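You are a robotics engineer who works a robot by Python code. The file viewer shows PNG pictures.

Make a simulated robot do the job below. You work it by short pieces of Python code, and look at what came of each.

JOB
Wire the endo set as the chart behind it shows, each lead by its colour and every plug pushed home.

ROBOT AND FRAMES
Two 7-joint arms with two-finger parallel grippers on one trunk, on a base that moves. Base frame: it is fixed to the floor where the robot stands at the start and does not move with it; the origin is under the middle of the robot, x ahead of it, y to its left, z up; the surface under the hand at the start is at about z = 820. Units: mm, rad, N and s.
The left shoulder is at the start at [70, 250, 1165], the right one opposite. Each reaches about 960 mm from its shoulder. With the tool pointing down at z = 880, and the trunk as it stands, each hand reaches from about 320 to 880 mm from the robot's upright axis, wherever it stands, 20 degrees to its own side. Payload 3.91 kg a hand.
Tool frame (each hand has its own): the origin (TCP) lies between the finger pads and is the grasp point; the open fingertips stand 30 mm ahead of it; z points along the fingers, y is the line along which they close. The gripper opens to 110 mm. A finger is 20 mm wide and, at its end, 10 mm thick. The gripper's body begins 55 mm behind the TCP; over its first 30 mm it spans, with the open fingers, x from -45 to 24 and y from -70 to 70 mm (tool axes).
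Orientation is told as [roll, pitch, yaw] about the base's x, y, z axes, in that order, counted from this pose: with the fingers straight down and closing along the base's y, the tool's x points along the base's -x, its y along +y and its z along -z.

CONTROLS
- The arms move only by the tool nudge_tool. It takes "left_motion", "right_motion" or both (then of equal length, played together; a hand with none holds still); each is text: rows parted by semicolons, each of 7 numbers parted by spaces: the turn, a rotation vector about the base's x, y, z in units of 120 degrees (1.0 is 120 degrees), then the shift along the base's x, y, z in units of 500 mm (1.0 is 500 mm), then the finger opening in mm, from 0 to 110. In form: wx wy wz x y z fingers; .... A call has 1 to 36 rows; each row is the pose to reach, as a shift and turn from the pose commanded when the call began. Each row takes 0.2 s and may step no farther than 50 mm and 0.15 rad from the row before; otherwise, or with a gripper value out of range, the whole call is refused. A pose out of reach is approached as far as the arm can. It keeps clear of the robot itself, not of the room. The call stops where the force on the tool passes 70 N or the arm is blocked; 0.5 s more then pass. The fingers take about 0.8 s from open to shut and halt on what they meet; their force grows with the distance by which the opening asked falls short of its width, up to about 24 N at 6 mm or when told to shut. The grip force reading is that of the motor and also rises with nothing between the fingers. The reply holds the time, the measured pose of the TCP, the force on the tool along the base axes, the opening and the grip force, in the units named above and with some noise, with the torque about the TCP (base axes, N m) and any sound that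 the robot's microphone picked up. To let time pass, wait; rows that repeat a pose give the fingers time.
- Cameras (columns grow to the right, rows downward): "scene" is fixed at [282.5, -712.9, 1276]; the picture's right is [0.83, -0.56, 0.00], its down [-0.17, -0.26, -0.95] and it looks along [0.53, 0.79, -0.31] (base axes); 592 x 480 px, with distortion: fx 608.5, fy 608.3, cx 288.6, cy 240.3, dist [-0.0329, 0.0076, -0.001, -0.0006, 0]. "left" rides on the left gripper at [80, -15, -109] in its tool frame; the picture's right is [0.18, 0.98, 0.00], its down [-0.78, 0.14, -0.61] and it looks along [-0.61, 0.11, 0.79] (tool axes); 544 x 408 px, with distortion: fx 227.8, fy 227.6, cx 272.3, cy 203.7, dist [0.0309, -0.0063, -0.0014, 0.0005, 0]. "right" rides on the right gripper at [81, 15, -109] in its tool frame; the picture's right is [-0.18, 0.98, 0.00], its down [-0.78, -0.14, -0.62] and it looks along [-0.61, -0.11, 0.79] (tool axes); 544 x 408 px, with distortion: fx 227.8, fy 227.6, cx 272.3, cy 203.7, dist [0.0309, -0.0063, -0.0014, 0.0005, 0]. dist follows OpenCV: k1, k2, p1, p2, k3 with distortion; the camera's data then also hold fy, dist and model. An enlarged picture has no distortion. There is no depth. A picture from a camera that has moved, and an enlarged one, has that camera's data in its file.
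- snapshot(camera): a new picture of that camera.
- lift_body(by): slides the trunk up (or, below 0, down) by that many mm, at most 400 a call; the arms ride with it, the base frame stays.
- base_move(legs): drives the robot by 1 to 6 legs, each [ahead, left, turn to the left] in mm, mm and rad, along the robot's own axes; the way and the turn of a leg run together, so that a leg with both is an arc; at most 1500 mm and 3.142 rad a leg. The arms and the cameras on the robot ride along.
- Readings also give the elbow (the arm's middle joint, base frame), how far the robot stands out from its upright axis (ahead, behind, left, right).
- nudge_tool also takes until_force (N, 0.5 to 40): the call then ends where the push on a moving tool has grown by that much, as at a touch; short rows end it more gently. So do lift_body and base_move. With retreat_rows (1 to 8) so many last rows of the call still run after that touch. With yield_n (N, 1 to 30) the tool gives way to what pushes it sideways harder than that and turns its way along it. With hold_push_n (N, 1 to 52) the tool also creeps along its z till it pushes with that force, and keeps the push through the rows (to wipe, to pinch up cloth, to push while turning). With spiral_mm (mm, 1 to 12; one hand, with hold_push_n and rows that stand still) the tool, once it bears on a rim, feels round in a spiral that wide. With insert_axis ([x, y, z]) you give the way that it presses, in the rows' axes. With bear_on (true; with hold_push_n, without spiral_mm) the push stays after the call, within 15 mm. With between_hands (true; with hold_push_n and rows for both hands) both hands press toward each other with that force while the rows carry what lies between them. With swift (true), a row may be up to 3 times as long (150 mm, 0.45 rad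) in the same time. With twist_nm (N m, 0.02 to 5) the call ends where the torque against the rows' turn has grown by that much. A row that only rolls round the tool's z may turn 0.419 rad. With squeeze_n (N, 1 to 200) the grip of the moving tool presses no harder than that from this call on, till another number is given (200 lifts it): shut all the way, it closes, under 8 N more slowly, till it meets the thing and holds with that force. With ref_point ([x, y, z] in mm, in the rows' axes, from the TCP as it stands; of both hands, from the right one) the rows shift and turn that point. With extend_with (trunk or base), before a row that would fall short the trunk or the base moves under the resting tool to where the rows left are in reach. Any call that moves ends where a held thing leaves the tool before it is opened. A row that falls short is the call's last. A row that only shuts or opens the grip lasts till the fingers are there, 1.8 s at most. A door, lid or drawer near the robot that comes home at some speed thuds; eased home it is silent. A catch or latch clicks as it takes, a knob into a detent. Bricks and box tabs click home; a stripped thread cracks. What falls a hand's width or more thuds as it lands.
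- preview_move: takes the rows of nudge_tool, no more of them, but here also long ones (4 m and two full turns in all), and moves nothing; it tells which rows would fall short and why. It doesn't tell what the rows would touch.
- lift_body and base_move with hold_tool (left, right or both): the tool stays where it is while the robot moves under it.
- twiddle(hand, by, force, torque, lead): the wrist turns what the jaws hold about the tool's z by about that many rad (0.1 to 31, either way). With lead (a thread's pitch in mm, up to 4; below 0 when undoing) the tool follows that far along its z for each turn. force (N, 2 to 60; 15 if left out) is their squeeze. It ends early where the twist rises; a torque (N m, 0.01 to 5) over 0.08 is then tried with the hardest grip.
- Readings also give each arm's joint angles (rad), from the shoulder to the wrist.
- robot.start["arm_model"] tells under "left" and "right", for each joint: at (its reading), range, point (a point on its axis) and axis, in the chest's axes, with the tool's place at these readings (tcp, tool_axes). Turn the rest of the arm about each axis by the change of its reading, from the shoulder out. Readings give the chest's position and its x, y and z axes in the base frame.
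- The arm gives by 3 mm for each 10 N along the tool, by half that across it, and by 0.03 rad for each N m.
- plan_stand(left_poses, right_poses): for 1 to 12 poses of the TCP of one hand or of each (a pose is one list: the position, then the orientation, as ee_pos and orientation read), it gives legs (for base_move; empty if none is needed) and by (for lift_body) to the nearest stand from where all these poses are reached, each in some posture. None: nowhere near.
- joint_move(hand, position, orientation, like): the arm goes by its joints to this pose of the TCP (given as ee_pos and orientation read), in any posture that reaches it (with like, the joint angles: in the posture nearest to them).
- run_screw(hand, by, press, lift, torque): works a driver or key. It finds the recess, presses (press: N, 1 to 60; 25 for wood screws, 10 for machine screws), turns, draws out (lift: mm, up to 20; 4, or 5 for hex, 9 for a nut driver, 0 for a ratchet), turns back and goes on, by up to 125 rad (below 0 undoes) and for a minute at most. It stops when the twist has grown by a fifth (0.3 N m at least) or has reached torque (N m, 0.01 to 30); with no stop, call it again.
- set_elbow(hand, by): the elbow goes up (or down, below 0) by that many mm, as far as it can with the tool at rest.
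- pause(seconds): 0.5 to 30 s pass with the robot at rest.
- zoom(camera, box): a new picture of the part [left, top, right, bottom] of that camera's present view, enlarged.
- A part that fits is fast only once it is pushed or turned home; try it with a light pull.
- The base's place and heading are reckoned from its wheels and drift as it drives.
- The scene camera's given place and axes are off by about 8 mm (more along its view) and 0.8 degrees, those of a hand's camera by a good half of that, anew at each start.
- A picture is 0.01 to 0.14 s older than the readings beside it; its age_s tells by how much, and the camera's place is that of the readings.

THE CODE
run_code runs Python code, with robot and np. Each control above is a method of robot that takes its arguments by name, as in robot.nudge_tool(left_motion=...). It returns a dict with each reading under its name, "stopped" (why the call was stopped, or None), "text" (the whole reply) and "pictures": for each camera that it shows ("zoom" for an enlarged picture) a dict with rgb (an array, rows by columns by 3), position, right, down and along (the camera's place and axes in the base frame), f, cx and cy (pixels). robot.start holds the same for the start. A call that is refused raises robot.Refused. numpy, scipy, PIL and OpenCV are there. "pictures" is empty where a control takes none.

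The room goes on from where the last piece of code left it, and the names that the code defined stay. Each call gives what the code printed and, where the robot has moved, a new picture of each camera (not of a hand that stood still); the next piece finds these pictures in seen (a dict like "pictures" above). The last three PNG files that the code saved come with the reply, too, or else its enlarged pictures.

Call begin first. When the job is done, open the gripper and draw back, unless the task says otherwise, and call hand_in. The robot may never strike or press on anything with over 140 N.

Request:
begin()

```text
The code runs in /workdir/runs/start0.
time_s: 0.0
left_ee_pos: [443.9, 232.7, 1205.6]
left_orientation: [0.001, -0.001, 0.0]
left_contact_force: [-0.2, 0.7, -0.1]
left_torque: [0.05, 0.0, 0.04]
left_gripper_width: 110.0
left_gripper_force: 0.0
left_joint angles: [1.794, 0.878, -1.154, 2.044, -1.143, 2.011, -1.847]
left_elbow: [330.8, 542.8, 1231.5]
right_ee_pos: [489.9, -101.4, 1179.7]
right_orientation: [0.0, 0.001, 0.0]
right_contact_force: [-0.2, -0.9, -0.7]
right_torque: [-0.01, 0.0, 0.02]
right_gripper_width: 110.3
right_gripper_force: 0.0
right_joint angles: [1.84, 0.562, -1.335, 1.88, -1.229, 1.852, -1.747]
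right_elbow: [406.2, -447.5, 1264.5]
trunk travel left (down, up): [-600.0, 340.0]
robot x, y, heading: [-0.2, -2.0, -0.0]
stands out: [536.0, 290.0, 626.0, 521.0]
chest position: [5.4, 0.9, 1165.7]
chest axes: [[1.0, 0.0, -0.0037], [0.0, 1.0, -0.0005], [0.0037, 0.0005, 1.0]]
at 0 s; pictures: scene, right, left
```

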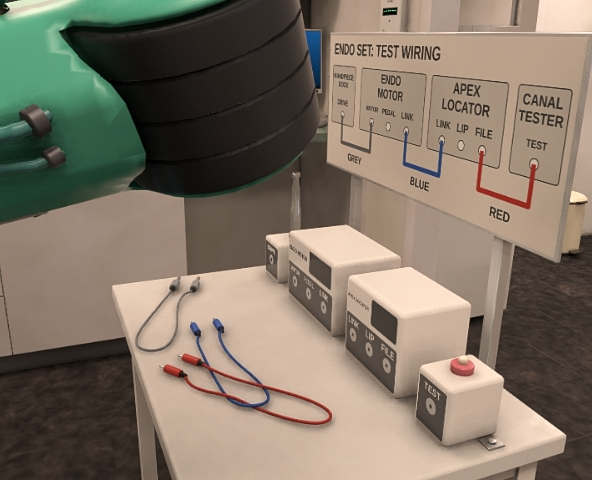

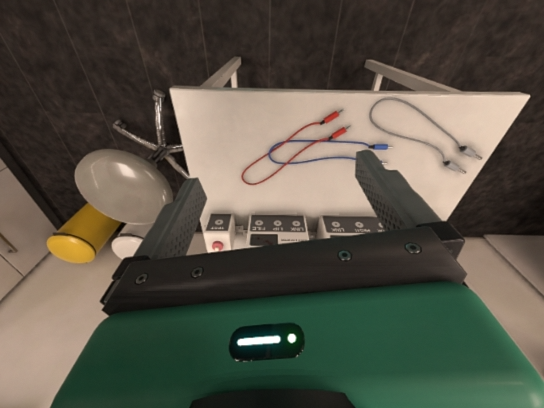

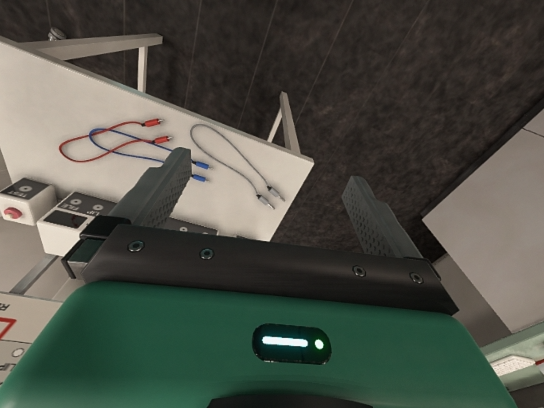

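```python
from PIL import Image
import cv2
print(robot.start.keys())
print(robot.start['arm_model'])
for k,v in robot.start['pictures'].items(): print(k,{a:b for a,b in v.items() if a!='rgb'})
def sv(p,name):
    Image.fromarray(p['rgb']).save(name)
r=robot.zoom(camera='scene',box=[320,20,592,270]); sv(r['pictures']['zoom'],'a.png'); print(r['pictures']['zoom']['rgb'].shape)
r=robot.zoom(camera='scene',box=[250,210,520,460]); sv(r['pictures']['zoom'],'b.png')
r=robot.zoom(camera='scene',box=[120,260,340,440]); sv(r['pictures']['zoom'],'c.png')
print({a:b for a,b in r['pictures']['zoom'].items() if a!='rgb'})
```

```text
dict_keys(['stopped', 'text', 'time_s', 'left_ee_pos', 'left_orientation', 'left_contact_force', 'left_torque', 'left_gripper_width', 'left_gripper_force', 'left_joint angles', 'left_elbow', 'right_ee_pos', 'right_orientation', 'right_contact_force', 'right_torque', 'right_gripper_width', 'right_gripper_force', 'right_joint angles', 'right_elbow', 'trunk travel left (down, up)', 'robot x, y, heading', 'stands out', 'chest position', 'chest axes', 'pictures', 'arm_model'])
{'left': {'at': [1.79472, 0.87703, -1.15314, 2.04448, -1.14319, 2.00992, -1.84638], 'range': [[-1.15192, 2.96706], [-0.40143, 2.56563], [-2.56563, 2.56563], [0.03491, 2.51327], [-2.86234, 2.86234], [-2.00713, 2.00713], [-3.00197, 3.00197]], 'point': [[65.6, 173.8, 0.7], [65.6, 249.4, 0.7], [140.4, 341.7, 18.1], [326.7, 545.2, 69.6], [372.0, 450.4, 127.8], [433.3, 231.3, 235.1], [433.7, 231.3, 180.1]], 'axis': [[0.0, -1.0, -0.0005], [-0.2256, -0.0005, 0.9742], [-0.6229, -0.7688, -0.1447], [0.5101, -0.259, -0.8202], [-0.2436, 0.871, -0.4266], [0.9622, 0.2724, 0.0067], [-0.0069, -0.0003, 1.0]], 'slides': [False, False, False, False, False, False, False], 'tcp': [434.6, 231.4, 45.1], 'tool_axes':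 [[-1.0, -0.0002, -0.0069], [-0.0002, 1.0, 0.0003], [0.0069, 0.0003, -1.0]]}, 'right': {'at': [1.83975, 0.56269, -1.33518, 1.88042, -1.22889, 1.8511, -1.74795], 'range': [[-1.15192, 2.96706], [-0.40143, 2.56563], [-2.56563, 2.56563], [0.03491, 2.51327], [-2.86234, 2.86234], [-2.00713, 2.00713], [-3.00197, 3.00197]], 'point': [[65.6, -175.0, 0.5], [65.6, -250.6, 0.5], [163.4, -314.6, 27.8], [400.2, -447.6, 98.8], [438.2, -340.7, 138.3], [480.4, -102.8, 208.3], [480.8, -102.8, 153.3]], 'axis': [[0.0, -1.0, -0.0005], [0.2693, 0.0005, -0.963], [0.8146, -0.5336, 0.2275], [-0.3818, -0.1979, 0.9028], [0.1676, 0.9458, 0.2782], [-0.9843, 0.1763, -0.0063], [0.0065, 0.0005, -1.0]], 'slides': [False, False, False, False, False, False, False], 'tcp': [481.6, -102.7, 18.3], 'tool_axes': [[-1.0, 0.0001, -0.0065], [0.0001, 1.0, 0.0005], [0.0065, 0.0005, -1.0]]}}
scene {'position': array([ 282.5, -712.9, 1276. ]), 'right': array([ 0.8305, -0.5571,  0.    ]), 'down': array([-0.1711, -0.2551, -0.9516]), 'along': array([ 0.5301,  0.7903, -0.3072]), 'f': 608.5, 'cx': 288.6, 'cy': 240.3, 'fy': 608.3, 'dist': array([-0.0329,  0.0076, -0.001 , -0.0006,  0.    ]), 'model': 'radial', 'age_s': 0.067}
right {'position': array([ 411.2,  -87.7, 1288. ]), 'right': array([1.788e-01, 9.839e-01, 2.000e-04]), 'down': array([ 0.7768, -0.1412,  0.6137]), 'along': array([ 0.6038, -0.1096, -0.7896]), 'f': 227.8, 'cx': 272.3, 'cy': 203.7, 'fy': 227.6, 'dist': array([ 0.0309, -0.0063, -0.0014,  0.0005,  0.    ]), 'model': 'radial', 'age_s': 0.047}
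left {'position': array([ 364.1,  218.5, 1314.8]), 'right': array([-0.1773,  0.9842, -0.001 ]), 'down': array([0.7757, 0.1404, 0.6152]), 'along': array([ 0.6057,  0.1084, -0.7884]), 'f': 227.8, 'cx': 272.3, 'cy': 203.7, 'fy': 227.6, 'dist': array([ 0.0309, -0.0063, -0.0014,  0.0005,  0.    ]), 'model': 'radial', 'age_s': 0.04}
(483, 592, 3)
{'position': array([ 282.5, -712.9, 1276. ]), 'right': array([ 0.8305, -0.5571,  0.    ]), 'down': array([-0.1711, -0.2551, -0.9516]), 'along': array([ 0.5301,  0.7903, -0.3072]), 'f': 1618.8, 'cx': 452.8, 'cy': -52.5, 'age_s': 0.067}
at 0 s; pictures: a.png, b.png, c.png
```

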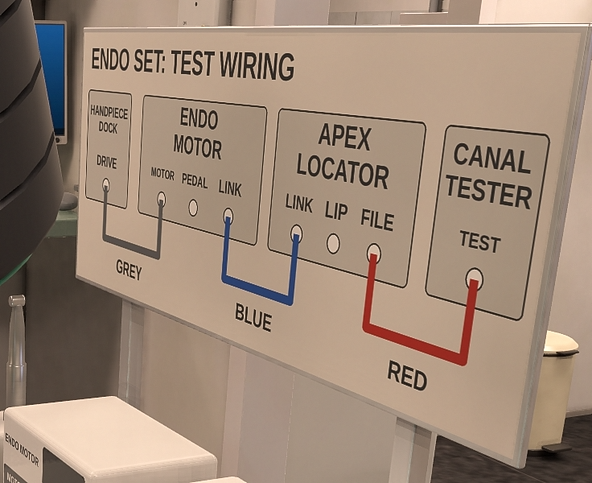

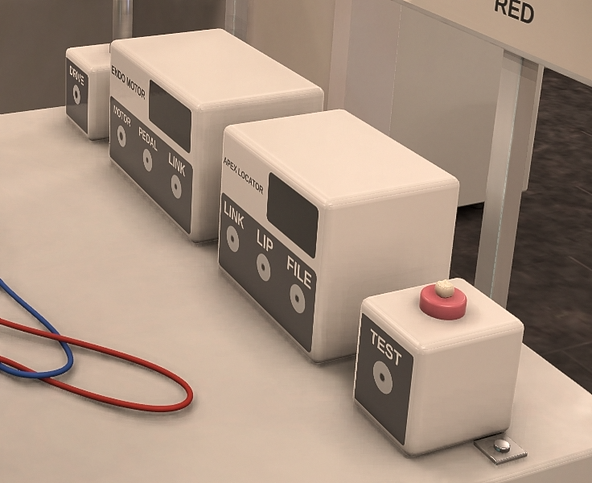

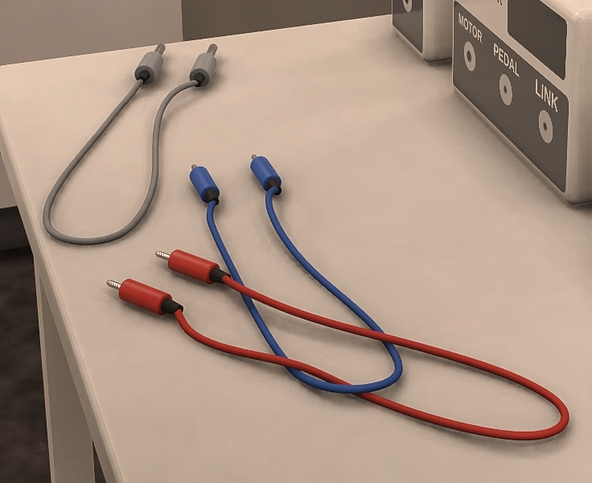

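```python
Z={}
r=robot.zoom(camera='right',box=[220,80,400,215]); Z['r1']=r['pictures']['zoom']; sv(Z['r1'],'a.png')
r=robot.zoom(camera='right',box=[190,170,410,300]); Z['r2']=r['pictures']['zoom'];sv(Z['r2'],'b.png')
r=robot.zoom(camera='left',box=[130,100,310,235]); Z['l1']=r['pictures']['zoom'];sv(Z['l1'],'c.png')
for k in Z: print({a:b for a,b in Z[k].items() if a!='rgb'},Z[k]['rgb'].shape)
```

```text
{'position': array([ 411.2,  -87.7, 1288. ]), 'right': array([1.788e-01, 9.839e-01, 2.000e-04]), 'down': array([ 0.7768, -0.1412,  0.6137]), 'along': array([ 0.6038, -0.1096, -0.7896]), 'f': 693.5, 'cx': 158.9, 'cy': 373.7, 'age_s': 0.047} (410, 544, 3)
{'position': array([ 411.2,  -87.7, 1288. ]), 'right': array([1.788e-01, 9.839e-01, 2.000e-04]), 'down': array([ 0.7768, -0.1412,  0.6137]), 'along': array([ 0.6038, -0.1096, -0.7896]), 'f': 567.9, 'cx': 204.5, 'cy': 126.9, 'age_s': 0.047} (410, 544, 3)
{'position': array([ 364.1,  218.5, 1314.8]), 'right': array([-0.1773,  0.9842, -0.001 ]), 'down': array([0.7757, 0.1404, 0.6152]), 'along': array([ 0.6057,  0.1084, -0.7884]), 'f': 693.8, 'cx': 429.1, 'cy': 313.7, 'age_s': 0.04} (410, 544, 3)
at 0 s; pictures: a.png, b.png, c.png
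```

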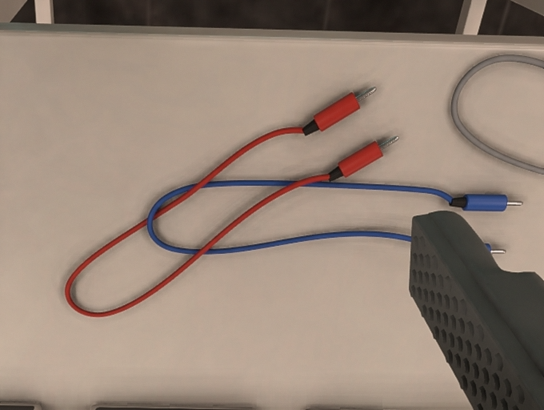

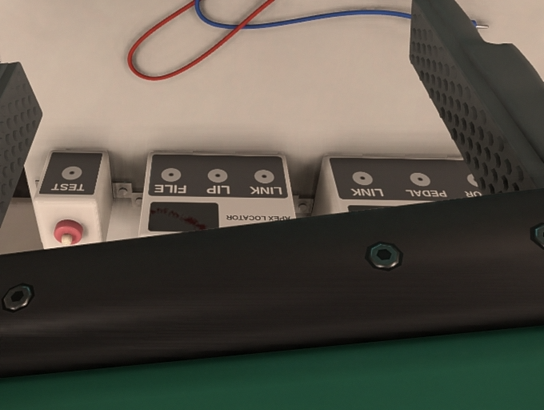

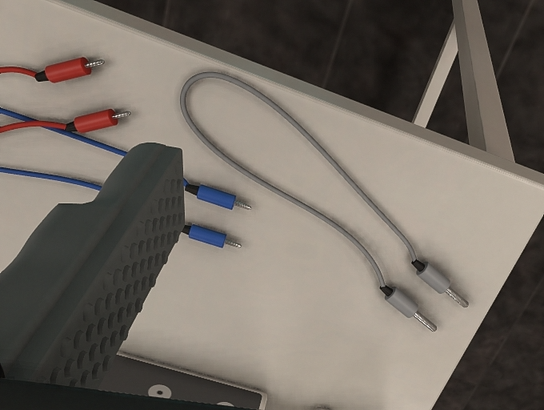

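```python
from scipy.spatial.transform import Rotation as Rot
np.set_printoptions(precision=2,suppress=True,linewidth=150)
def ray(p,u,v):
    f=p['f']; fy=p.get('fy',f)
    if 'dist' in p and p['dist'] is not None:
        K=np.array([[f,0,p['cx']],[0,fy,p['cy']],[0,0,1]])
        x,y=cv2.undistortPoints(np.array([[[u,v]]],float),K,np.array(p['dist'],float))[0,0]
    else: x,y=(u-p['cx'])/f,(v-p['cy'])/fy
    d=x*np.array(p['right'])+y*np.array(p['down'])+np.array(p['along'])
    return np.array(p['position'],float),d/np.linalg.norm(d)
def proj(p,X):
    d=np.array(X,float)-p['position']
    x,y,z=d@p['right'],d@p['down'],d@p['along']
    x/=z;y/=z
    if 'dist' in p and p['dist'] is not None:
        k1,k2,p1,p2,k3=p['dist'];r2=x*x+y*y;s=1+k1*r2+k2*r2*r2+k3*r2**3
        x,y=x*s+2*p1*x*y+p2*(r2+2*x*x),y*s+p1*(r2+2*y*y)+2*p2*x*y
    return np.array([p['cx']+p['f']*x,p['cy']+p.get('fy',p['f'])*y])
def tri(obs):
    A=np.zeros((3,3));b=np.zeros(3);rs=[ray(*o) for o in obs]
    for o,d in rs:
        M=np.eye(3)-np.outer(d,d);A+=M;b+=M@o
    X=np.linalg.solve(A,b)
    return X,np.array([np.linalg.norm(np.cross(X-o,d)) for o,d in rs])
def onz(p,u,v,z):
    o,d=ray(p,u,v);return o+d*(z-o[2])/d[2]
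Z['sb']=robot.zoom(camera='scene',box=[250,210,520,460])['pictures']['zoom']
Z['sc']=robot.zoom(camera='scene',box=[120,260,340,440])['pictures']['zoom']
print('TEST',tri([(Z['sb'],383,377),(Z['r2'],72,173)]))
print('FILE',tri([(Z['sb'],298,298),(Z['r2'],171,175)]))
print('LIP',tri([(Z['sb'],264,267),(Z['r2'],217,176)]))
print('LINK a',tri([(Z['sb'],233,238),(Z['r2'],263,177)]))
print('LINK m',tri([(Z['sb'],176,187),(Z['r2'],362,178)]))
print('PEDAL',tri([(Z['sb'],148,160),(Z['r2'],420,179)]))
print('red1',tri([(Z['sc'],143,296),(Z['r1'],337,112),(Z['l1'],68,70)]))
print('red2',tri([(Z['sc'],193,266),(Z['r1'],360,159),(Z['l1'],96,121)]))
print('blue1',tri([(Z['sc'],204,183),(Z['r1'],487,203),(Z['l1'],216,197)]))
print('blue2',tri([(Z['sc'],265,173),(Z['l1'],207,236)]))
print('grey1',tri([(Z['sc'],150,67),(Z['l1'],434,278)]))
print('grey2',tri([(Z['sc'],204,68),(Z['l1'],402,302)]))
S=robot.start['pictures']
for uv in [(170,87),(529,94)]: print(onz(S['right'],*uv,820))
for uv in [(112,286),(566,437)]: print(onz(S['scene'],*uv,820))
```

```text
TEST (array([ 769.78, -288.46,  865.93]), array([1.5, 1.5]))
FILE (array([ 788.65, -190.5 ,  868.48]), array([1.99, 1.99]))
LIP (array([ 797.09, -145.09,  869.81]), array([2.02, 2.02]))
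LINK a (array([805.13, -99.84, 871.82]), array([2.24, 2.24]))
LINK m (array([823.65,  -2.67, 872.92]), array([2.61, 2.61]))
PEDAL (array([834.95,  54.01, 874.28]), array([3.25, 3.25]))
red1 (array([566.81,   1.49, 839.55]), array([1.72, 3.11, 2.43]))
red2 (array([601.36,  15.9 , 839.24]), array([2.11, 3.02, 2.61]))
blue1 (array([647.74, 100.76, 841.14]), array([2.67, 2.66, 2.7 ]))
blue2 (array([684.8 ,  95.06, 841.24]), array([2.2, 2.2]))
grey1 (array([690.42, 280.18, 846.33]), array([3.17, 3.17]))
grey2 (array([720.89, 258.  , 845.65]), array([3.73, 3.73]))
[ 467.41 -289.58  820.  ]
[601.9  360.18 820.  ]
[614.06 409.92 820.  ]
[ 914.26 -381.25  820.  ]
at 0 s; pictures: 008_zoom.png, 009_zoom.png
```

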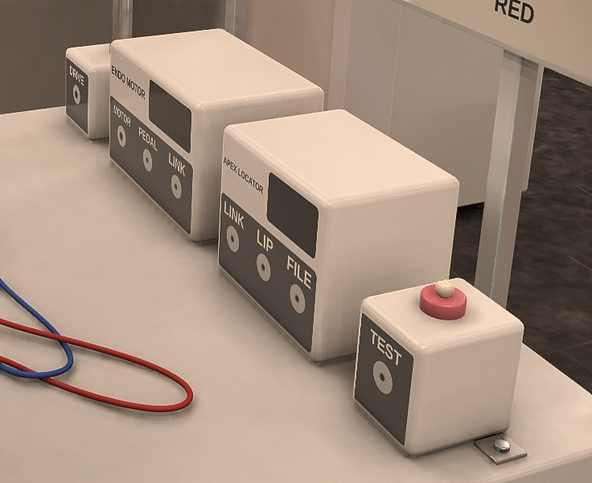

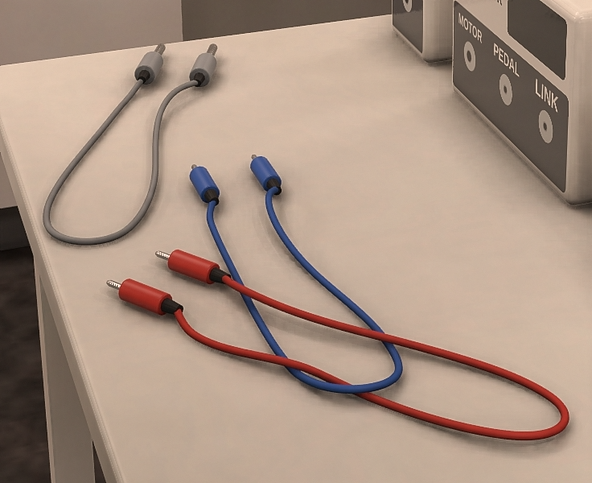

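```python
R0=np.diag([-1.,1,-1])
def Rrpy(o): return Rot.from_euler('xyz',o).as_matrix()@R0
def Rty(tilt,yaw,roll=0): return Rrpy([np.radians(roll),-np.radians(tilt),np.radians(yaw)])
def rpy(R): return Rot.from_matrix(R@R0).as_euler('xyz')
last=robot.start
GR={'left':110,'right':110}
def upd(r):
    global last
    last=r; return r
def pose(h,r=None):
    r=r or last
    return np.array(r[h+'_ee_pos'],float),Rrpy(r[h+'_orientation'])
def fmt(rows): return '; '.join(' '.join('%.5f'%x for x in row) for row in rows)
def mkrows(p0,Ra,wps,g,step=40,rstep=0.12):
    rows=[];pp,Rp=p0,Ra
    for (p,R) in wps:
        p=np.array(p,float)
        rv=Rot.from_matrix(R@Rp.T).as_rotvec()
        n=max(1,int(np.ceil(max(np.linalg.norm(p-pp)/step,np.linalg.norm(rv)/rstep))))
        for i in range(1,n+1):
            Ri=Rot.from_rotvec(rv*i/n).as_matrix()@Rp; pi=pp+(p-pp)*i/n
            rows.append(list(Rot.from_matrix(Ri@Ra.T).as_rotvec()/np.radians(120))+list((pi-p0)/500)+[g])
        pp,Rp=p,R
    return rows
def prev(h,wps):
    p0,Ra=pose(h)
    rows=mkrows(p0,Ra,wps,GR[h],step=200,rstep=0.6)
    r=robot.preview_move(**{h+'_motion':fmt(rows)})
    return r['text']
for h,wps in [('right',[([600,0,1000],Rty(25,60)),([600,16,860],Rty(25,115))]),
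              ('right',[([600,0,1000],Rty(25,60)),([567,0,860],Rty(25,115)),([567,0,950],Rty(25,115)),([700,-250,950],Rty(25,-11)),([740,-283,885],Rty(25,-11))]),
              ('right',[([600,0,1000],Rty(25,60)),([648,100,860],Rty(25,80)),([648,100,950],Rty(25,80)),([700,0,950],Rty(25,-11)),([795,0,885],Rty(25,-11))]),
              ('left',[([600,250,1000],Rty(25,40)),([690,280,860],Rty(25,40)),([690,280,950],Rty(25,40)),([750,200,950],Rty(25,-11)),([830,200,885],Rty(25,-11))]),
              ('right',[([600,200,1000],Rty(25,40)),([690,280,860],Rty(25,40)),([690,280,950],Rty(25,40)),([750,200,950],Rty(25,-11)),([830,200,885],Rty(25,-11))]),
              ]:
    print(h,prev(h,wps));print()
```

```text
right right hand would fall short: row 3, 4 (row 3: joint 7 at its end (1 is at the shoulder); short by 56.0 mm and 0.384 rad; another posture of the arm reaches the last pose; with extend_with the robot looks for a place from which the rows are in reach)

right right hand would fall short: row 3, 4, 5, 6, 7 (row 3: joint 7 at its end (1 is at the shoulder); short by 56.0 mm and 0.384 rad; another posture of the arm reaches the last pose; with extend_with the robot looks for a place from which the rows are in reach)

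right right hand would fall short: row 3, 4, 5 (row 3: joint 7 at its end (1 is at the shoulder); short by 129.0 mm and 0.262 rad; another posture of the arm reaches the last pose; with extend_with the robot looks for a place from which the rows are in reach)

left every row is in reach

right right hand would fall short: row 6, 7 (row 6: joint 2 at its end (1 is at the shoulder); short by 10.0 mm and 0.087 rad; no clear posture reaches the last pose from here; it does with the base 200.0 mm ahead and 0.0 to the left; with extend_with the robot looks for a place from which the rows are in reach)
at 0 s; pictures: scene
```

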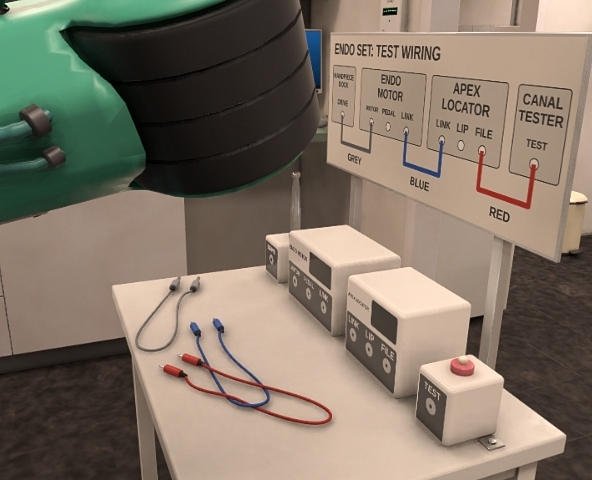

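```python
def brief(r,h):
    print(h,'pos',np.array(r[h+'_ee_pos']),'rpy',np.degrees(r[h+'_orientation']),'F',r[h+'_contact_force'],'w',r[h+'_gripper_width'],'gf',r[h+'_gripper_force'],'stop',r['stopped'])
    for l in r['text'].split('\n'):
        if not any(l.startswith(k) for k in ('left_','right_','time_s','trunk','robot x','stands','chest')): print('  >',l)
def go(h,wps,g=None,step=40,rstep=0.12,hold=0,quiet=False,**kw):
    if g is not None: GR[h]=g
    p0,Ra=pose(h)
    rows=mkrows(p0,Ra,wps,GR[h],step,rstep)
    rows+= [rows[-1]]*hold
    assert len(rows)<=36,len(rows)
    r=upd(robot.nudge_tool(**{h+'_motion':fmt(rows)},**kw))
    if not quiet or r['stopped']: brief(r,h)
    return r
print(prev('left',[([620,200,1100],Rty(15,-5)),([720,150,960],Rty(30,-11))]))
print(prev('right',[([600,-200,1100],Rty(15,-5)),([670,-190,960],Rty(30,-11))]))
r=go('left',[([620,200,1100],Rty(15,-5)),([720,150,960],Rty(30,-11))])
r=go('right',[([600,-200,1100],Rty(15,-5)),([670,-190,960],Rty(30,-11))])
print(r['text'])
```

```text
every row is in reach
every row is in reach
left pos [717.6 150.2 960.7] rpy [ -0.17 -29.68 -10.89] F [1.3, -0.4, 0.3] w 110.0 gf 0.0 stop None
  > left joints allow a turn about the tool's z of: [0.873, -5.934]
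right pos [ 669.2 -188.8  959.7] rpy [ -0.06 -29.85 -10.77] F [0.6, -0.9, 0.6] w 110.3 gf 0.1 stop None
  > right joints allow a turn about the tool's z of: [5.411, -1.396]
time_s: 6.4
left_ee_pos: [717.3, 149.9, 960.7]
left_orientation: [-0.003, -0.518, -0.188]
left_contact_force: [-0.3, 1.3, 0.2]
left_torque: [0.03, 0.0, -0.02]
left_gripper_width: 110.0
left_gripper_force: 0.1
left_joint angles: [1.504, 0.627, -1.567, 1.627, -2.026, 1.187, -2.246]
left_elbow: [405.7, 466.2, 1141.9]
right_ee_pos: [669.2, -188.8, 959.7]
right_orientation: [-0.001, -0.521, -0.188]
right_contact_force: [0.6, -0.9, 0.6]
right_torque: [-0.02, -0.01, 0.0]
right_gripper_width: 110.3
right_gripper_force: 0.1
right_joint angles: [1.546, 0.7, -1.637, 1.805, -2.124, 1.368, -1.773]
right_elbow: [388.3, -493.5, 1157.7]
right joints allow a turn about the tool's z of: [5.411, -1.396]
trunk travel left (down, up): [-600.0, 340.0]
robot x, y, heading: [-0.2, -2.0, -0.0]
stands out: [753.0, 290.0, 540.0, 564.0]
chest position: [3.9, -0.4, 1164.7]
chest axes: [[1.0, 0.0, -0.0044], [0.0, 1.0, 0.0001], [0.0044, -0.0001, 1.0]]
at 6 s; pictures: scene, right, left
```

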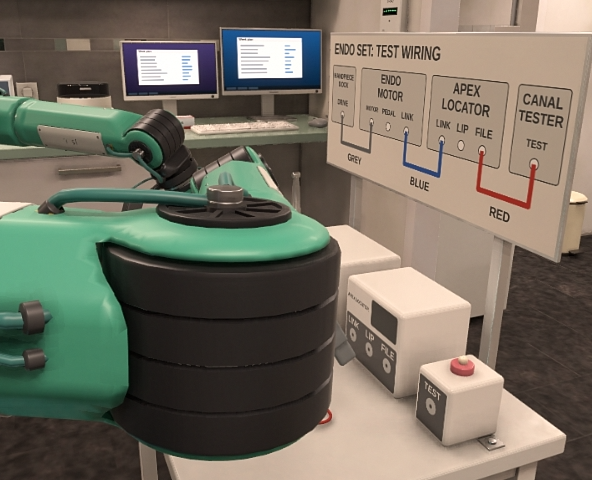

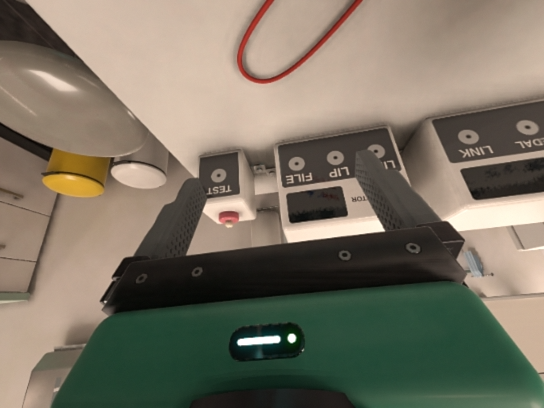

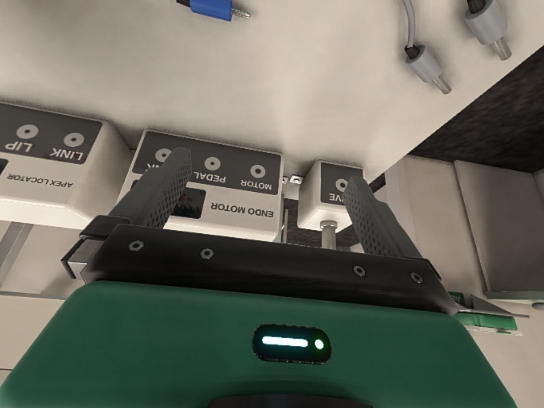

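```python
def zm(cam,u,v,w=90):
    h=w*0.75; W,H=(592,480) if cam=='scene' else (544,408)
    if cam=='scene': h=w*480/592
    u=np.clip(u,w/2,W-w/2);v=np.clip(v,h/2,H-h/2)
    r=robot.zoom(camera=cam,box=[int(round(u-w/2)),int(round(v-h/2)),int(round(u+w/2)),int(round(v+h/2))])
    upd(r) if 'left_ee_pos' in r else None
    p=r['pictures']['zoom']; p['cam']=cam; p['rd']={k:v for k,v in r.items() if k not in('pictures',)}
    return p
a=zm('left',235,168); sv(a,'a.png'); print(a['rd'].keys()); print(a['rd']['text'])
b=zm('left',330,185); sv(b,'b.png')
c=zm('right',315,160); sv(c,'c.png')
for p in (a,b,c): print({k:v for k,v in p.items() if k not in('rgb','rd')})
```

```text
dict_keys(['stopped', 'text', '6.04 times; it has an f, cx and cy of its own'])
6.04 times; it has an f, cx and cy of its own
{'position': array([ 594.3,  159.5, 1014.6]), 'right': array([ 0.03,  1.  , -0.09]), 'down': array([0.39, 0.07, 0.92]), 'along': array([ 0.92, -0.07, -0.39]), 'f': 1375.4, 'cx': 496.4, 'cy': 419.6, 'age_s': 0.036, 'cam': 'left'}
{'position': array([ 594.3,  159.5, 1014.6]), 'right': array([ 0.03,  1.  , -0.09]), 'down': array([0.39, 0.07, 0.92]), 'along': array([ 0.92, -0.07, -0.39]), 'f': 1373.7, 'cx': -74.0, 'cy': 317.2, 'age_s': 0.036, 'cam': 'left'}
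{'position': array([ 550.3, -153.5, 1013.6]), 'right': array([0.34, 0.94, 0.09]), 'down': array([ 0.33, -0.2 ,  0.92]), 'along': array([ 0.88, -0.28, -0.38]), 'f': 1377.0, 'cx': 15.1, 'cy': 467.5, 'age_s': 0.044, 'cam': 'right'}
at 6 s; pictures: a.png, b.png, c.png
```

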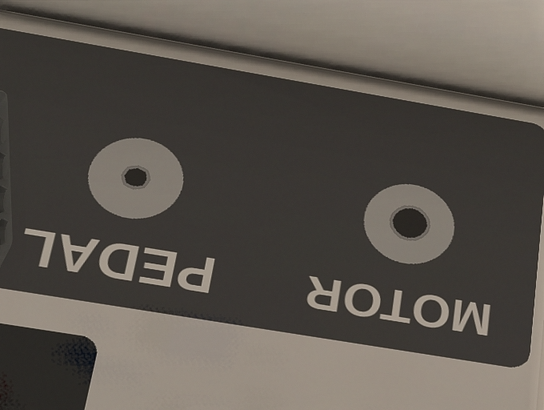

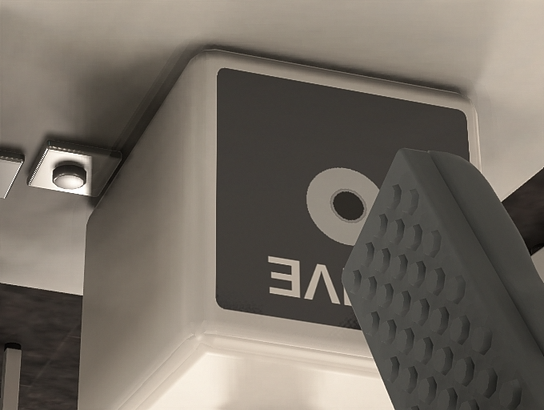

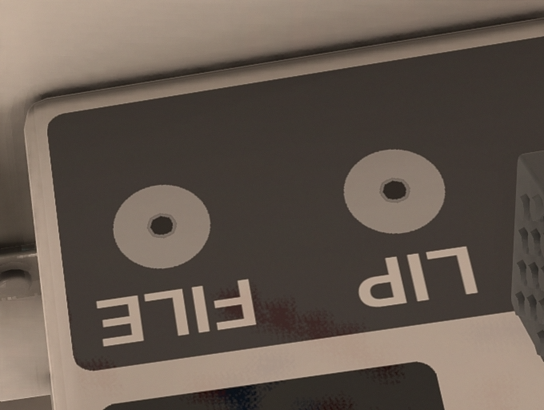

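```python
def zm(cam,u,v,w=90):
    h=w*0.75; W,H=(592,480) if cam=='scene' else (544,408)
    if cam=='scene': h=w*480/592
    u=np.clip(u,w/2,W-w/2);v=np.clip(v,h/2,H-h/2)
    r=robot.zoom(camera=cam,box=[int(round(u-w/2)),int(round(v-h/2)),int(round(u+w/2)),int(round(v+h/2))])
    p=r['pictures']['zoom']; p['cam']=cam
    return p
def rings(p):
    g=cv2.GaussianBlur(cv2.cvtColor(p['rgb'],cv2.COLOR_RGB2GRAY),(0,0),1.0)
    out=[]
    for th in range(60,190,6):
        cs,hi=cv2.findContours((g>th).astype(np.uint8),cv2.RETR_CCOMP,cv2.CHAIN_APPROX_NONE)
        if hi is None: continue
        for c,hh in zip(cs,hi[0]):
            if hh[3]!=-1 or hh[2]==-1 or len(c)<70: continue
            (cx,cy),(a,b),an=cv2.fitEllipse(c)
            if min(a,b)<20 or max(a,b)>330: continue
            q=c[:,0,:].astype(float)-[cx,cy];t=np.radians(an)
            x=q@[np.cos(t),np.sin(t)];y=q@[-np.sin(t),np.cos(t)]
            e=(np.sqrt((2*x/a)**2+(2*y/b)**2)-1)*min(a,b)/2
            if e.std()>0.55: continue
            ch=cs[hh[2]];ar=cv2.contourArea(ch)/cv2.contourArea(c)
            if not 0.02<ar<0.3: continue
            out.append((cx,cy,a,b))
    res=[]
    for o in out:
        for r_ in res:
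            if np.hypot(r_[0][0]-o[0],r_[0][1]-o[1])<6: r_.append(o);break
        else: res.append([o])
    return [np.median(np.array(r_),0) for r_ in res if len(r_)>=2]
for p in (a,b,c): print(rings(p))
SK={'TEST':[769.8,-288.5,866],'FILE':[788.6,-190.5,867],'LIP':[797,-145,867],'LINKA':[805,-100,867],'LINKM':[823.6,-2.7,867],'PEDAL':[835,54,867],'MOTOR':[846,110,867],'DRIVE':[866,215,867]}
SK={k:np.array(v,float) for k,v in SK.items()}
PL={h:robot.snapshot(camera=h) for h in('left','right')}
print(PL['left'].keys())
for h in PL:
    p=PL[h]['pictures'][h]
    print(h,{k:proj(p,v).round() for k,v in SK.items()})
```

```text
[array([408.66, 223.58,  77.79,  90.21]), array([135.21, 177.89,  79.79,  94.41])]
[]
[array([161.32, 226.33,  82.66,  96.7 ]), array([393.96, 191.1 ,  83.36, 100.46])]
dict_keys(['stopped', 'text', 'taken', 'pictures'])
left {'TEST': array([-131.,  108.]), 'FILE': array([-26., 126.]), 'LIP': array([ 21., 134.]), 'LINKA': array([ 66., 141.]), 'LINKM': array([157., 156.]), 'PEDAL': array([206., 164.]), 'MOTOR': array([251., 172.]), 'DRIVE': array([331., 184.])}
right {'TEST': array([220., 176.]), 'FILE': array([299., 164.]), 'LIP': array([338., 158.]), 'LINKA': array([379., 151.]), 'LINKM': array([474., 135.]), 'PEDAL': array([535., 125.]), 'MOTOR': array([598., 115.]), 'DRIVE': array([718.,  96.])}
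at 6 s; pictures: none, as the robot has not moved
```

```python
OBS=[]
def collect(h,full):
    n=0;done=set()
    for k,X in SK.items():
        if k in done: continue
        if (X-full['position'])@full['along']<40: continue
        u,v=proj(full,X)
        if not(25<u<520 and 20<v<235): continue
        p=zm(h,u+10,v,w=110)
        for rg in rings(p):
            o,d=ray(p,rg[0],rg[1])
            ds={kk:np.linalg.norm(np.cross(XX-o,d)) for kk,XX in SK.items()}
            kk=min(ds,key=ds.get)
            if ds[kk]<18:
                OBS.append((h,kk,{a:b for a,b in p.items() if a!='rgb'},rg)); done.add(kk);n+=1
    return sorted(done)
for h in PL: print(h,collect(h,PL[h]['pictures'][h]))
def front(y): return 823+0.19*y
for (y,dx,z,t,yw,ro) in [(-250,120,940,35,-11,0),(-250,130,950,30,15,0),(-150,130,940,25,-40,0),(-100,120,935,35,-5,15),(-200,140,980,15,-15,-12)]:
    r=go('right',[([front(y)-dx,y,z],Rty(t,yw,ro))],hold=2,quiet=True)
    print(np.array(r['right_ee_pos']),collect('right',r['pictures']['right']))
r=go('right',[([600,-330,1020],Rty(25,-11))])
```

```text
left ['LINKA', 'MOTOR', 'PEDAL']
right ['FILE', 'LINKM', 'LIP', 'PEDAL', 'TEST']
Traceback (most recent call last):
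  File "code8", line 22, in <module>
    print(np.array(r['right_ee_pos']),collect('right',r['pictures']['right']))
                                                      ~~~~~~~~~~~~~^^^^^^^^^
KeyError: 'right'
at 8 s; pictures: scene, right, 031_zoom.png, 032_zoom.png, 033_zoom.png
```

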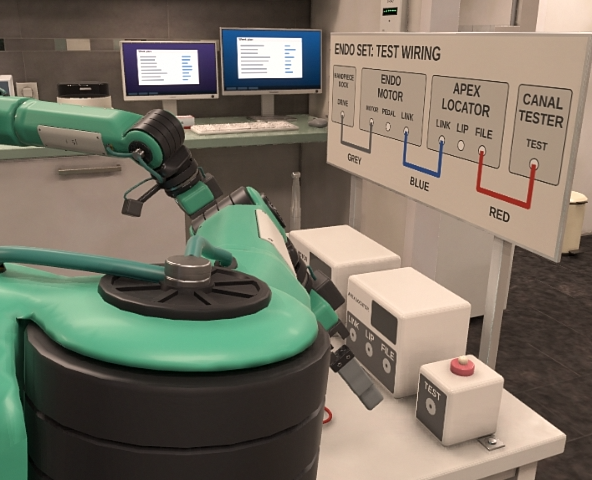

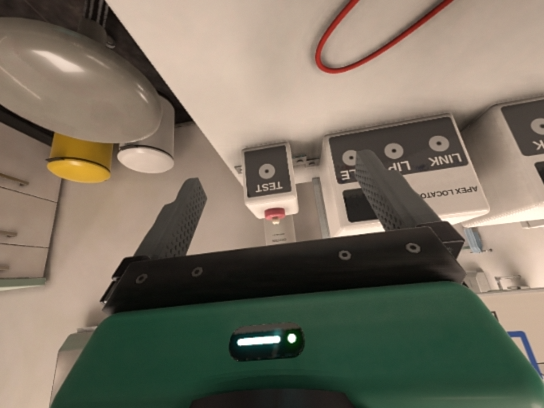

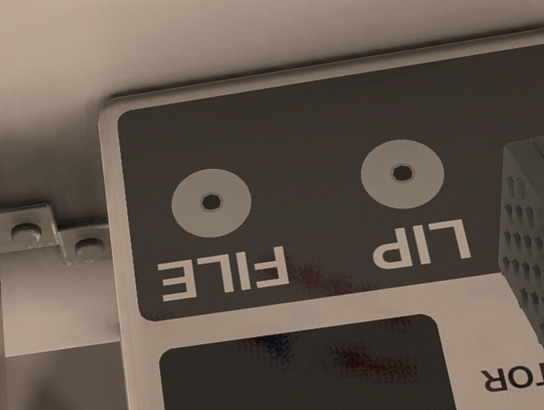

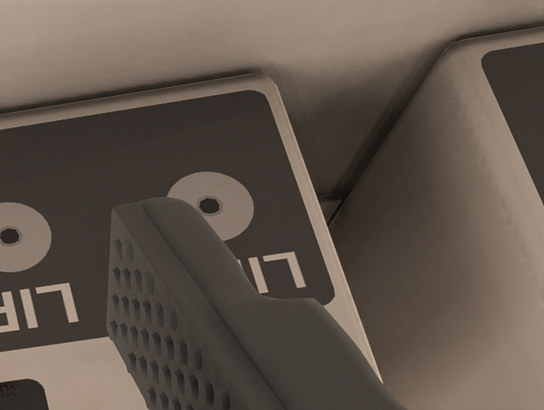

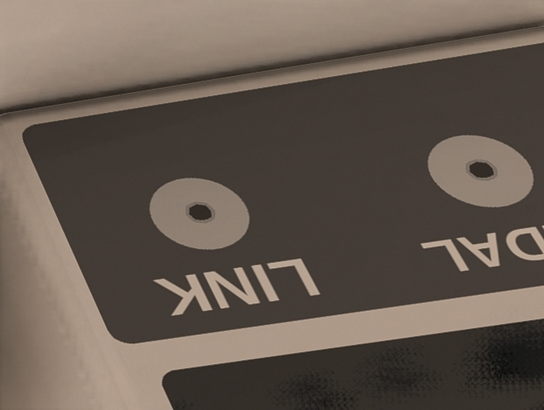

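```python
for (y,dx,z,t,yw,ro) in [(210,120,935,35,-11,0),(200,130,950,30,-40,0),(120,130,940,25,20,0),(60,120,935,35,-11,-15),(40,140,980,15,-15,12),(-40,120,935,30,-30,0),(0,130,935,30,10,0)]:
    wp=[([front(y)-dx,y,z],Rty(t,yw,ro))]
    tx=prev('left',wp)
    if 'every row' not in tx: print(y,tx); continue
    r=go('left',wp,hold=2,quiet=True)
    print(np.array(r['left_ee_pos']),collect('left',r['pictures']['left']))
print(len(OBS))
```

```text
Traceback (most recent call last):
  File "code9", line 7, in <module>
    print(np.array(r['left_ee_pos']),collect('left',r['pictures']['left']))
                                                    ~~~~~~~~~~~~~^^^^^^^^
KeyError: 'left'
at 8 s; pictures: scene, left
```

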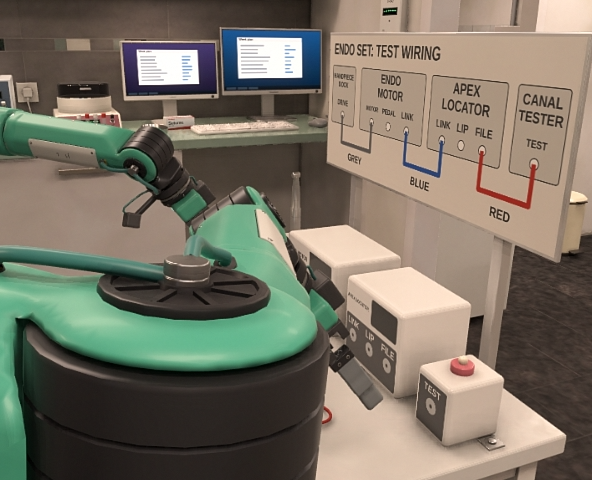

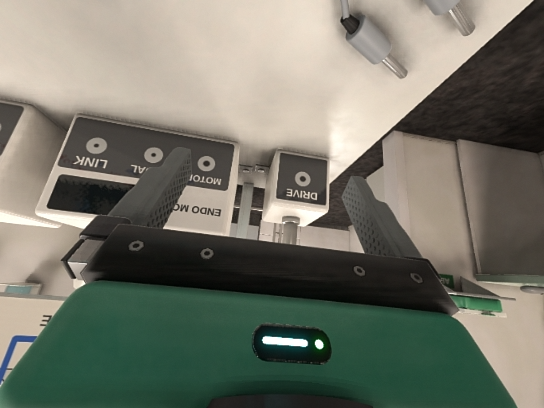

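```python
def snap(c):
    p=robot.snapshot(camera=c)['pictures'][c]; p['cam']=c; return p
print(collect('left',snap('left')),collect('right',snap('right')))
for (y,dx,z,t,yw,ro) in [(-250,130,950,30,15,0),(-150,130,940,25,-40,0),(-100,120,935,35,-5,15),(-200,140,980,15,-15,-12)]:
    r=go('right',[([front(y)-dx,y,z],Rty(t,yw,ro))],hold=2,quiet=True)
    print(np.array(r['right_ee_pos']),collect('right',snap('right')))
r=go('right',[([600,-330,1020],Rty(25,-11))])
for (y,dx,z,t,yw,ro) in [(200,130,950,30,-40,0),(120,130,940,25,20,0),(60,120,935,35,-11,-15),(40,140,980,15,-15,12),(-40,120,935,30,-30,0),(0,130,935,30,10,0)]:
    wp=[([front(y)-dx,y,z],Rty(t,yw,ro))]
    tx=prev('left',wp)
    if 'every row' not in tx: print(y,tx); continue
    r=go('left',wp,hold=2,quiet=True)
    print(np.array(r['left_ee_pos']),collect('left',snap('left')))
print(len(OBS))
sv(snap('left'),'a.png')
```

```text
['DRIVE', 'LINKM', 'MOTOR', 'PEDAL'] ['LINKA', 'LIP', 'TEST']
[ 643.7 -250.4  950.3] ['DRIVE', 'FILE', 'LINKA', 'LIP', 'MOTOR', 'PEDAL', 'TEST']
[ 663.9 -149.3  940. ] ['FILE', 'LINKA', 'TEST']
[ 686.2 -100.   935.4] ['DRIVE', 'LINKA', 'LINKM', 'LIP', 'MOTOR', 'TEST']
[ 644.5 -200.8  978.9] ['FILE', 'LINKA', 'TEST']
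right pos [ 601.2 -326.8 1021.1] rpy [ -0.06 -25.21 -11.17] F [-0.6, 0.6, 0.1] w 110.3 gf 0.0 stop None
  > right joints allow a turn about the tool's z of: [5.061, -1.047]
[732.5 200.6 947.9] ['FILE', 'LINKM', 'LIP', 'MOTOR', 'PEDAL', 'TEST']
[714.8 120.4 938.4] ['DRIVE', 'LINKM', 'MOTOR']
[714.7  61.4 935.2] ['DRIVE', 'FILE', 'LINKM', 'LIP', 'PEDAL', 'TEST']
[689.9  38.9 981.9] ['DRIVE', 'FILE', 'LINKM', 'LIP', 'MOTOR', 'PEDAL']
[696.4 -40.5 935.5] ['FILE', 'LINKA', 'LIP', 'MOTOR', 'PEDAL', 'TEST']
[694.2  -1.4 934.4] ['FILE', 'LINKA', 'LINKM', 'LIP', 'MOTOR', 'PEDAL']
77
at 29 s; pictures: scene, right, left, a.png
```

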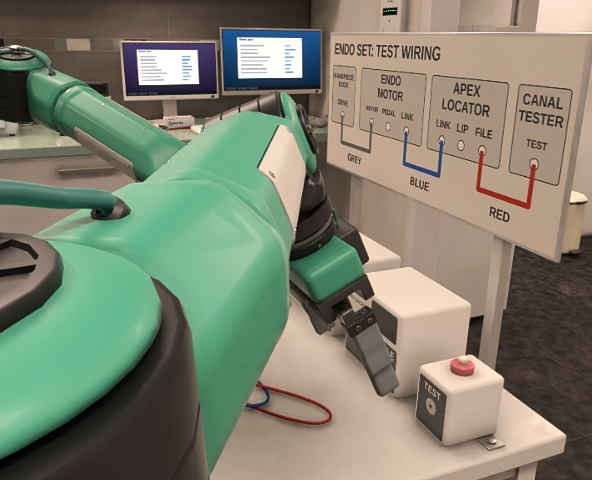

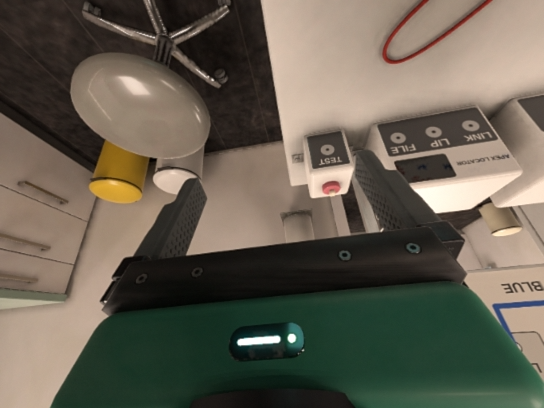

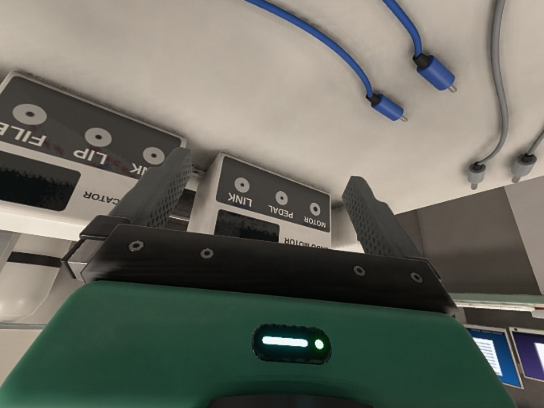

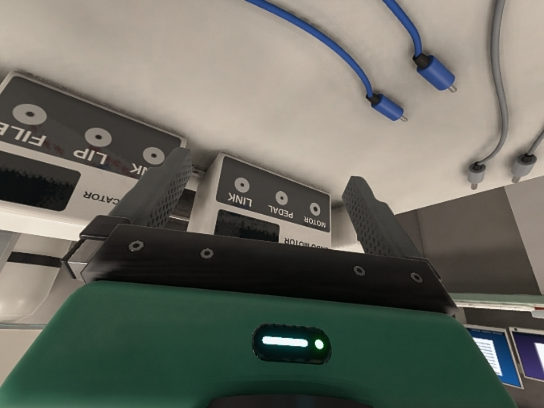

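```python
from scipy.optimize import least_squares
names=list(SK)
def corr(p,c):
    M=np.array([p['right'],p['down'],p['along']]).T
    U,_,Vt=np.linalg.svd(M);M=U@Vt
    q=dict(p);q['position']=np.array(p['position'])+M@c[:3]
    M2=M@Rot.from_rotvec(c[3:6]).as_matrix()
    q['right'],q['down'],q['along']=M2.T
    return q
def res(x,prior=True):
    C={'left':x[:6],'right':x[6:12]};P=x[12:].reshape(-1,3);out=[]
    for h,k,p,rg in OBS:
        q=corr(p,C[h]);X=P[names.index(k)]
        out+=list((proj(q,X)-rg[:2])/q['f']*((X-q['position'])@q['along']))
    if prior: out+=list(x[:3]/15)+list(x[3:6]/0.03)+list(x[6:9]/15)+list(x[9:12]/0.03)
    return np.array(out)
x0=np.r_[np.zeros(12),np.array([SK[k] for k in names]).ravel()]
s=least_squares(res,x0,loss='soft_l1',f_scale=0.5,x_scale=np.r_[[1,1,1,.01,.01,.01]*2,np.ones(24)])
e=res(s.x,False).reshape(-1,2)
print('rms',np.sqrt((e**2).mean()),np.abs(e).max())
CC={'left':s.x[:6],'right':s.x[6:12]}
for h in CC: print(h,CC[h][:3],np.degrees(CC[h][3:]))
for k,P in zip(names,s.x[12:].reshape(-1,3)): SK[k]=P; print(k,P)
cov=np.linalg.inv(s.jac.T@s.jac)*(e**2).mean(); print(np.sqrt(np.diag(cov)))
for (h,k,p,rg),ee in zip(OBS,e): print(h,k,p['position'],ee, 'dia %.1f'%(max(rg[2:])/p['f']*((SK[k]-p['position'])@p['along'])))
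```

```text
rms 0.454790280957337 1.616890933925335
left [ 0.11 -0.04 -3.03] [0.32 0.42 0.01]
right [-5.16 -1.93 -4.97] [-0.06  0.37 -0.04]
TEST [ 770.5  -294.94  859.48]
FILE [ 791.48 -195.44  859.24]
LIP [ 801.11 -147.99  859.1 ]
LINKA [ 811.14 -100.25  858.77]
LINKM [831.45  -0.03 859.14]
PEDAL [843.5   59.21 859.01]
MOTOR [855.22 118.33 859.2 ]
DRIVE [878.21 235.79 859.56]
[0.58 0.83 0.35 0.   0.   0.   0.73 0.99 0.47 0.   0.   0.   0.46 0.59 0.73 0.42 0.45 0.67 0.38 0.41 0.62 0.61 0.39 0.71 0.38 0.39 0.6  0.4  0.41
 0.59 0.43 0.42 0.59 0.83 0.62 0.65]
left LINKA [ 594.3  159.5 1014.6] [-0.96  1.34] dia 23.5
left PEDAL [ 594.3  159.5 1014.6] [-0.94  1.55] dia 20.3
left MOTOR [ 594.3  159.5 1014.6] [-0.72  1.62] dia 19.9
right TEST [ 550.3 -153.5 1013.6] [ 1.06 -1.11] dia 19.8
right FILE [ 550.3 -153.5 1013.6] [ 1.   -0.79] dia 19.8
right LIP [ 550.3 -153.5 1013.6] [ 1.28 -0.91] dia 20.2
right LINKM [ 550.3 -153.5 1013.6] [ 1.31 -0.55] dia 22.9
right PEDAL [ 550.3 -153.5 1013.6] [ 1.14 -0.55] dia 24.0
left LINKM [613.1 219.2 979.8] [0.25 0.06] dia 22.8
left PEDAL [613.1 219.2 979.8] [ 0.26 -0.11] dia 21.4
left MOTOR [613.1 219.2 979.8] [ 0.11 -0.13] dia 20.5
left DRIVE [613.1 219.2 979.8] [-0.36 -0.34] dia 19.7
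right TEST [ 533.1 -211.8  982.1] [-0.93  0.7 ] dia 19.5
right LIP [ 533.1 -211.8  982.1] [-0.85  0.65] dia 21.1
right LINKA [ 533.1 -211.8  982.1] [-0.63  0.46] dia 21.9
right TEST [ 521.  -270.2 1002.8] [0.05 0.08] dia 20.1
right LIP [ 521.  -270.2 1002.8] [0.07 0.08] dia 19.7
right FILE [ 521.  -270.2 1002.8] [-0.22  0.2 ] dia 19.6
right LINKA [ 521.  -270.2 1002.8] [ 0.18 -0.07] dia 19.8
right PEDAL [ 521.  -270.2 1002.8] [-0.09  0.01] dia 20.6
right MOTOR [ 521.  -270.2 1002.8] [0.05 0.01] dia 20.8
right DRIVE [ 521.  -270.2 1002.8] [ 0.09 -0.13] dia 21.3
right MOTOR [ 521.  -270.2 1002.8] [0.08 0.02] dia 20.8
right TEST [ 582.7  -60.4 1004.5] [ 0.12 -0.2 ] dia 19.6
right FILE [ 582.7  -60.4 1004.5] [0.05 0.16] dia 20.2
right LINKA [ 582.7  -60.4 1004.5] [0.32 0.01] dia 23.4
right TEST [ 554.7 -102.4  978.2] [-0.15  0.17] dia 23.0
right LIP [ 554.7 -102.4  978.2] [-0.02  0.1 ] dia 20.0
right LINKA [ 554.7 -102.4  978.2] [ 0.22 -0.11] dia 19.8
right LIP [ 554.7 -102.4  978.2] [-0.09  0.08] dia 19.4
right LINKM [ 554.7 -102.4  978.2] [-0.08  0.28] dia 20.0
right LINKM [ 554.7 -102.4  978.2] [-0.15  0.26] dia 19.9
right MOTOR [ 554.7 -102.4  978.2] [-0.24  0.3 ] dia 20.4
right DRIVE [ 554.7 -102.4  978.2] [-0.55  0.42] dia 20.9
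right TEST [ 552.7 -137.9 1058.6] [-0.18 -0.36] dia 19.6
right FILE [ 552.7 -137.9 1058.6] [-0.6  -0.06] dia 20.7
right LINKA [ 552.7 -137.9 1058.6] [-0.39 -0.23] dia 23.4
left TEST [ 625.8  266.5 1002.3] [-0.16 -0.24] dia 21.5
left FILE [ 625.8  266.5 1002.3] [-0.04 -0.19] dia 21.1
left LIP [ 625.8  266.5 1002.3] [ 0.   -0.37] dia 20.9
left LINKM [ 625.8  266.5 1002.3] [ 0.02 -0.32] dia 20.2
left FILE [ 625.8  266.5 1002.3] [-0.05 -0.22] dia 21.0
left LIP [ 625.8  266.5 1002.3] [-0.02 -0.38] dia 20.8
left PEDAL [ 625.8  266.5 1002.3] [ 0.09 -0.45] dia 19.9
left LINKM [ 625.8  266.5 1002.3] [ 0.01 -0.3 ] dia 20.2
left MOTOR [ 625.8  266.5 1002.3] [-0.04 -0.45] dia 19.8
left LINKM [ 608.3   66.5 1003.9] [-0.04 -0.18] dia 25.4
left MOTOR [ 608.3   66.5 1003.9] [ 0.34 -0.09] dia 20.2
left DRIVE [ 608.3   66.5 1003.9] [ 0.62 -0.04] dia 19.7
left TEST [591.9  98.4 979.5] [0.02 0.17] dia 21.9
left LIP [591.9  98.4 979.5] [-0.21  0.07] dia 20.8
left FILE [591.9  98.4 979.5] [-0.27  0.18] dia 21.2
left LIP [591.9  98.4 979.5] [-0.22  0.1 ] dia 20.8
left LINKM [591.9  98.4 979.5] [-0.24  0.25] dia 20.1
left PEDAL [591.9  98.4 979.5] [-0.08  0.18] dia 19.7
left DRIVE [591.9  98.4 979.5] [0.25 0.34] dia 22.0
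left FILE [ 579.4   29.9 1062.4] [0.21 0.81] dia 25.5
left LIP [ 579.4   29.9 1062.4] [0.19 0.65] dia 23.7
left LINKM [ 579.4   29.9 1062.4] [-0.08  0.71] dia 20.4
left PEDAL [ 579.4   29.9 1062.4] [-0.04  0.56] dia 19.8
left PEDAL [ 579.4   29.9 1062.4] [-0.06  0.54] dia 19.7
left MOTOR [ 579.4   29.9 1062.4] [0.07 0.44] dia 20.0
left DRIVE [ 579.4   29.9 1062.4] [0.05 0.08] dia 20.8
left TEST [581.2   7.7 989.6] [0.21 0.48] dia 21.0
left LIP [581.2   7.7 989.6] [0.01 0.1 ] dia 20.1
left FILE [581.2   7.7 989.6] [-0.19  0.29] dia 20.3
left LINKA [581.2   7.7 989.6] [ 0.36 -0.14] dia 19.9
left LIP [581.2   7.7 989.6] [-0.01  0.11] dia 20.0
left PEDAL [581.2   7.7 989.6] [ 0.03 -0.32] dia 21.3
left MOTOR [581.2   7.7 989.6] [ 0.13 -0.44] dia 23.5
left LIP [573.2 -37.5 989.5] [ 0.29 -0.54] dia 25.3
left FILE [573.2 -37.5 989.5] [ 0.34 -0.45] dia 28.3
left LINKA [573.2 -37.5 989.5] [ 0.57 -0.52] dia 22.9
left PEDAL [573.2 -37.5 989.5] [-0.15 -0.28] dia 19.8
left LINKM [573.2 -37.5 989.5] [-0.17 -0.24] dia 20.2
left MOTOR [573.2 -37.5 989.5] [ 0.   -0.12] dia 20.0
left PEDAL [573.2 -37.5 989.5] [-0.13 -0.27] dia 19.8
at 29 s; pictures: none, as the robot has not moved
```

```python
def cal(p):
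    return corr(p,CC[p['cam']]) if p['cam'] in CC else p
YAW=-11.47
N=np.array([np.cos(np.radians(YAW)),np.sin(np.radians(YAW)),0]); T=np.array([-N[1],N[0],0]); UP=np.array([0,0,1.])
wp=[([640,20,990],Rty(10,0)),([590,20,960],Rty(-10,0))]
print(prev('left',wp))
r=go('left',wp,hold=2)
f=snap('left'); sv(f,'a.png')
```

```text
every row is in reach
left pos [589.   21.7 958.9] rpy [-0.23 10.2  -0.34] F [0.5, -0.3, -0.4] w 110.0 gf 0.1 stop None
  > left joints allow a turn about the tool's z of: [0.873, -5.411]
at 31 s; pictures: scene, left, a.png
```

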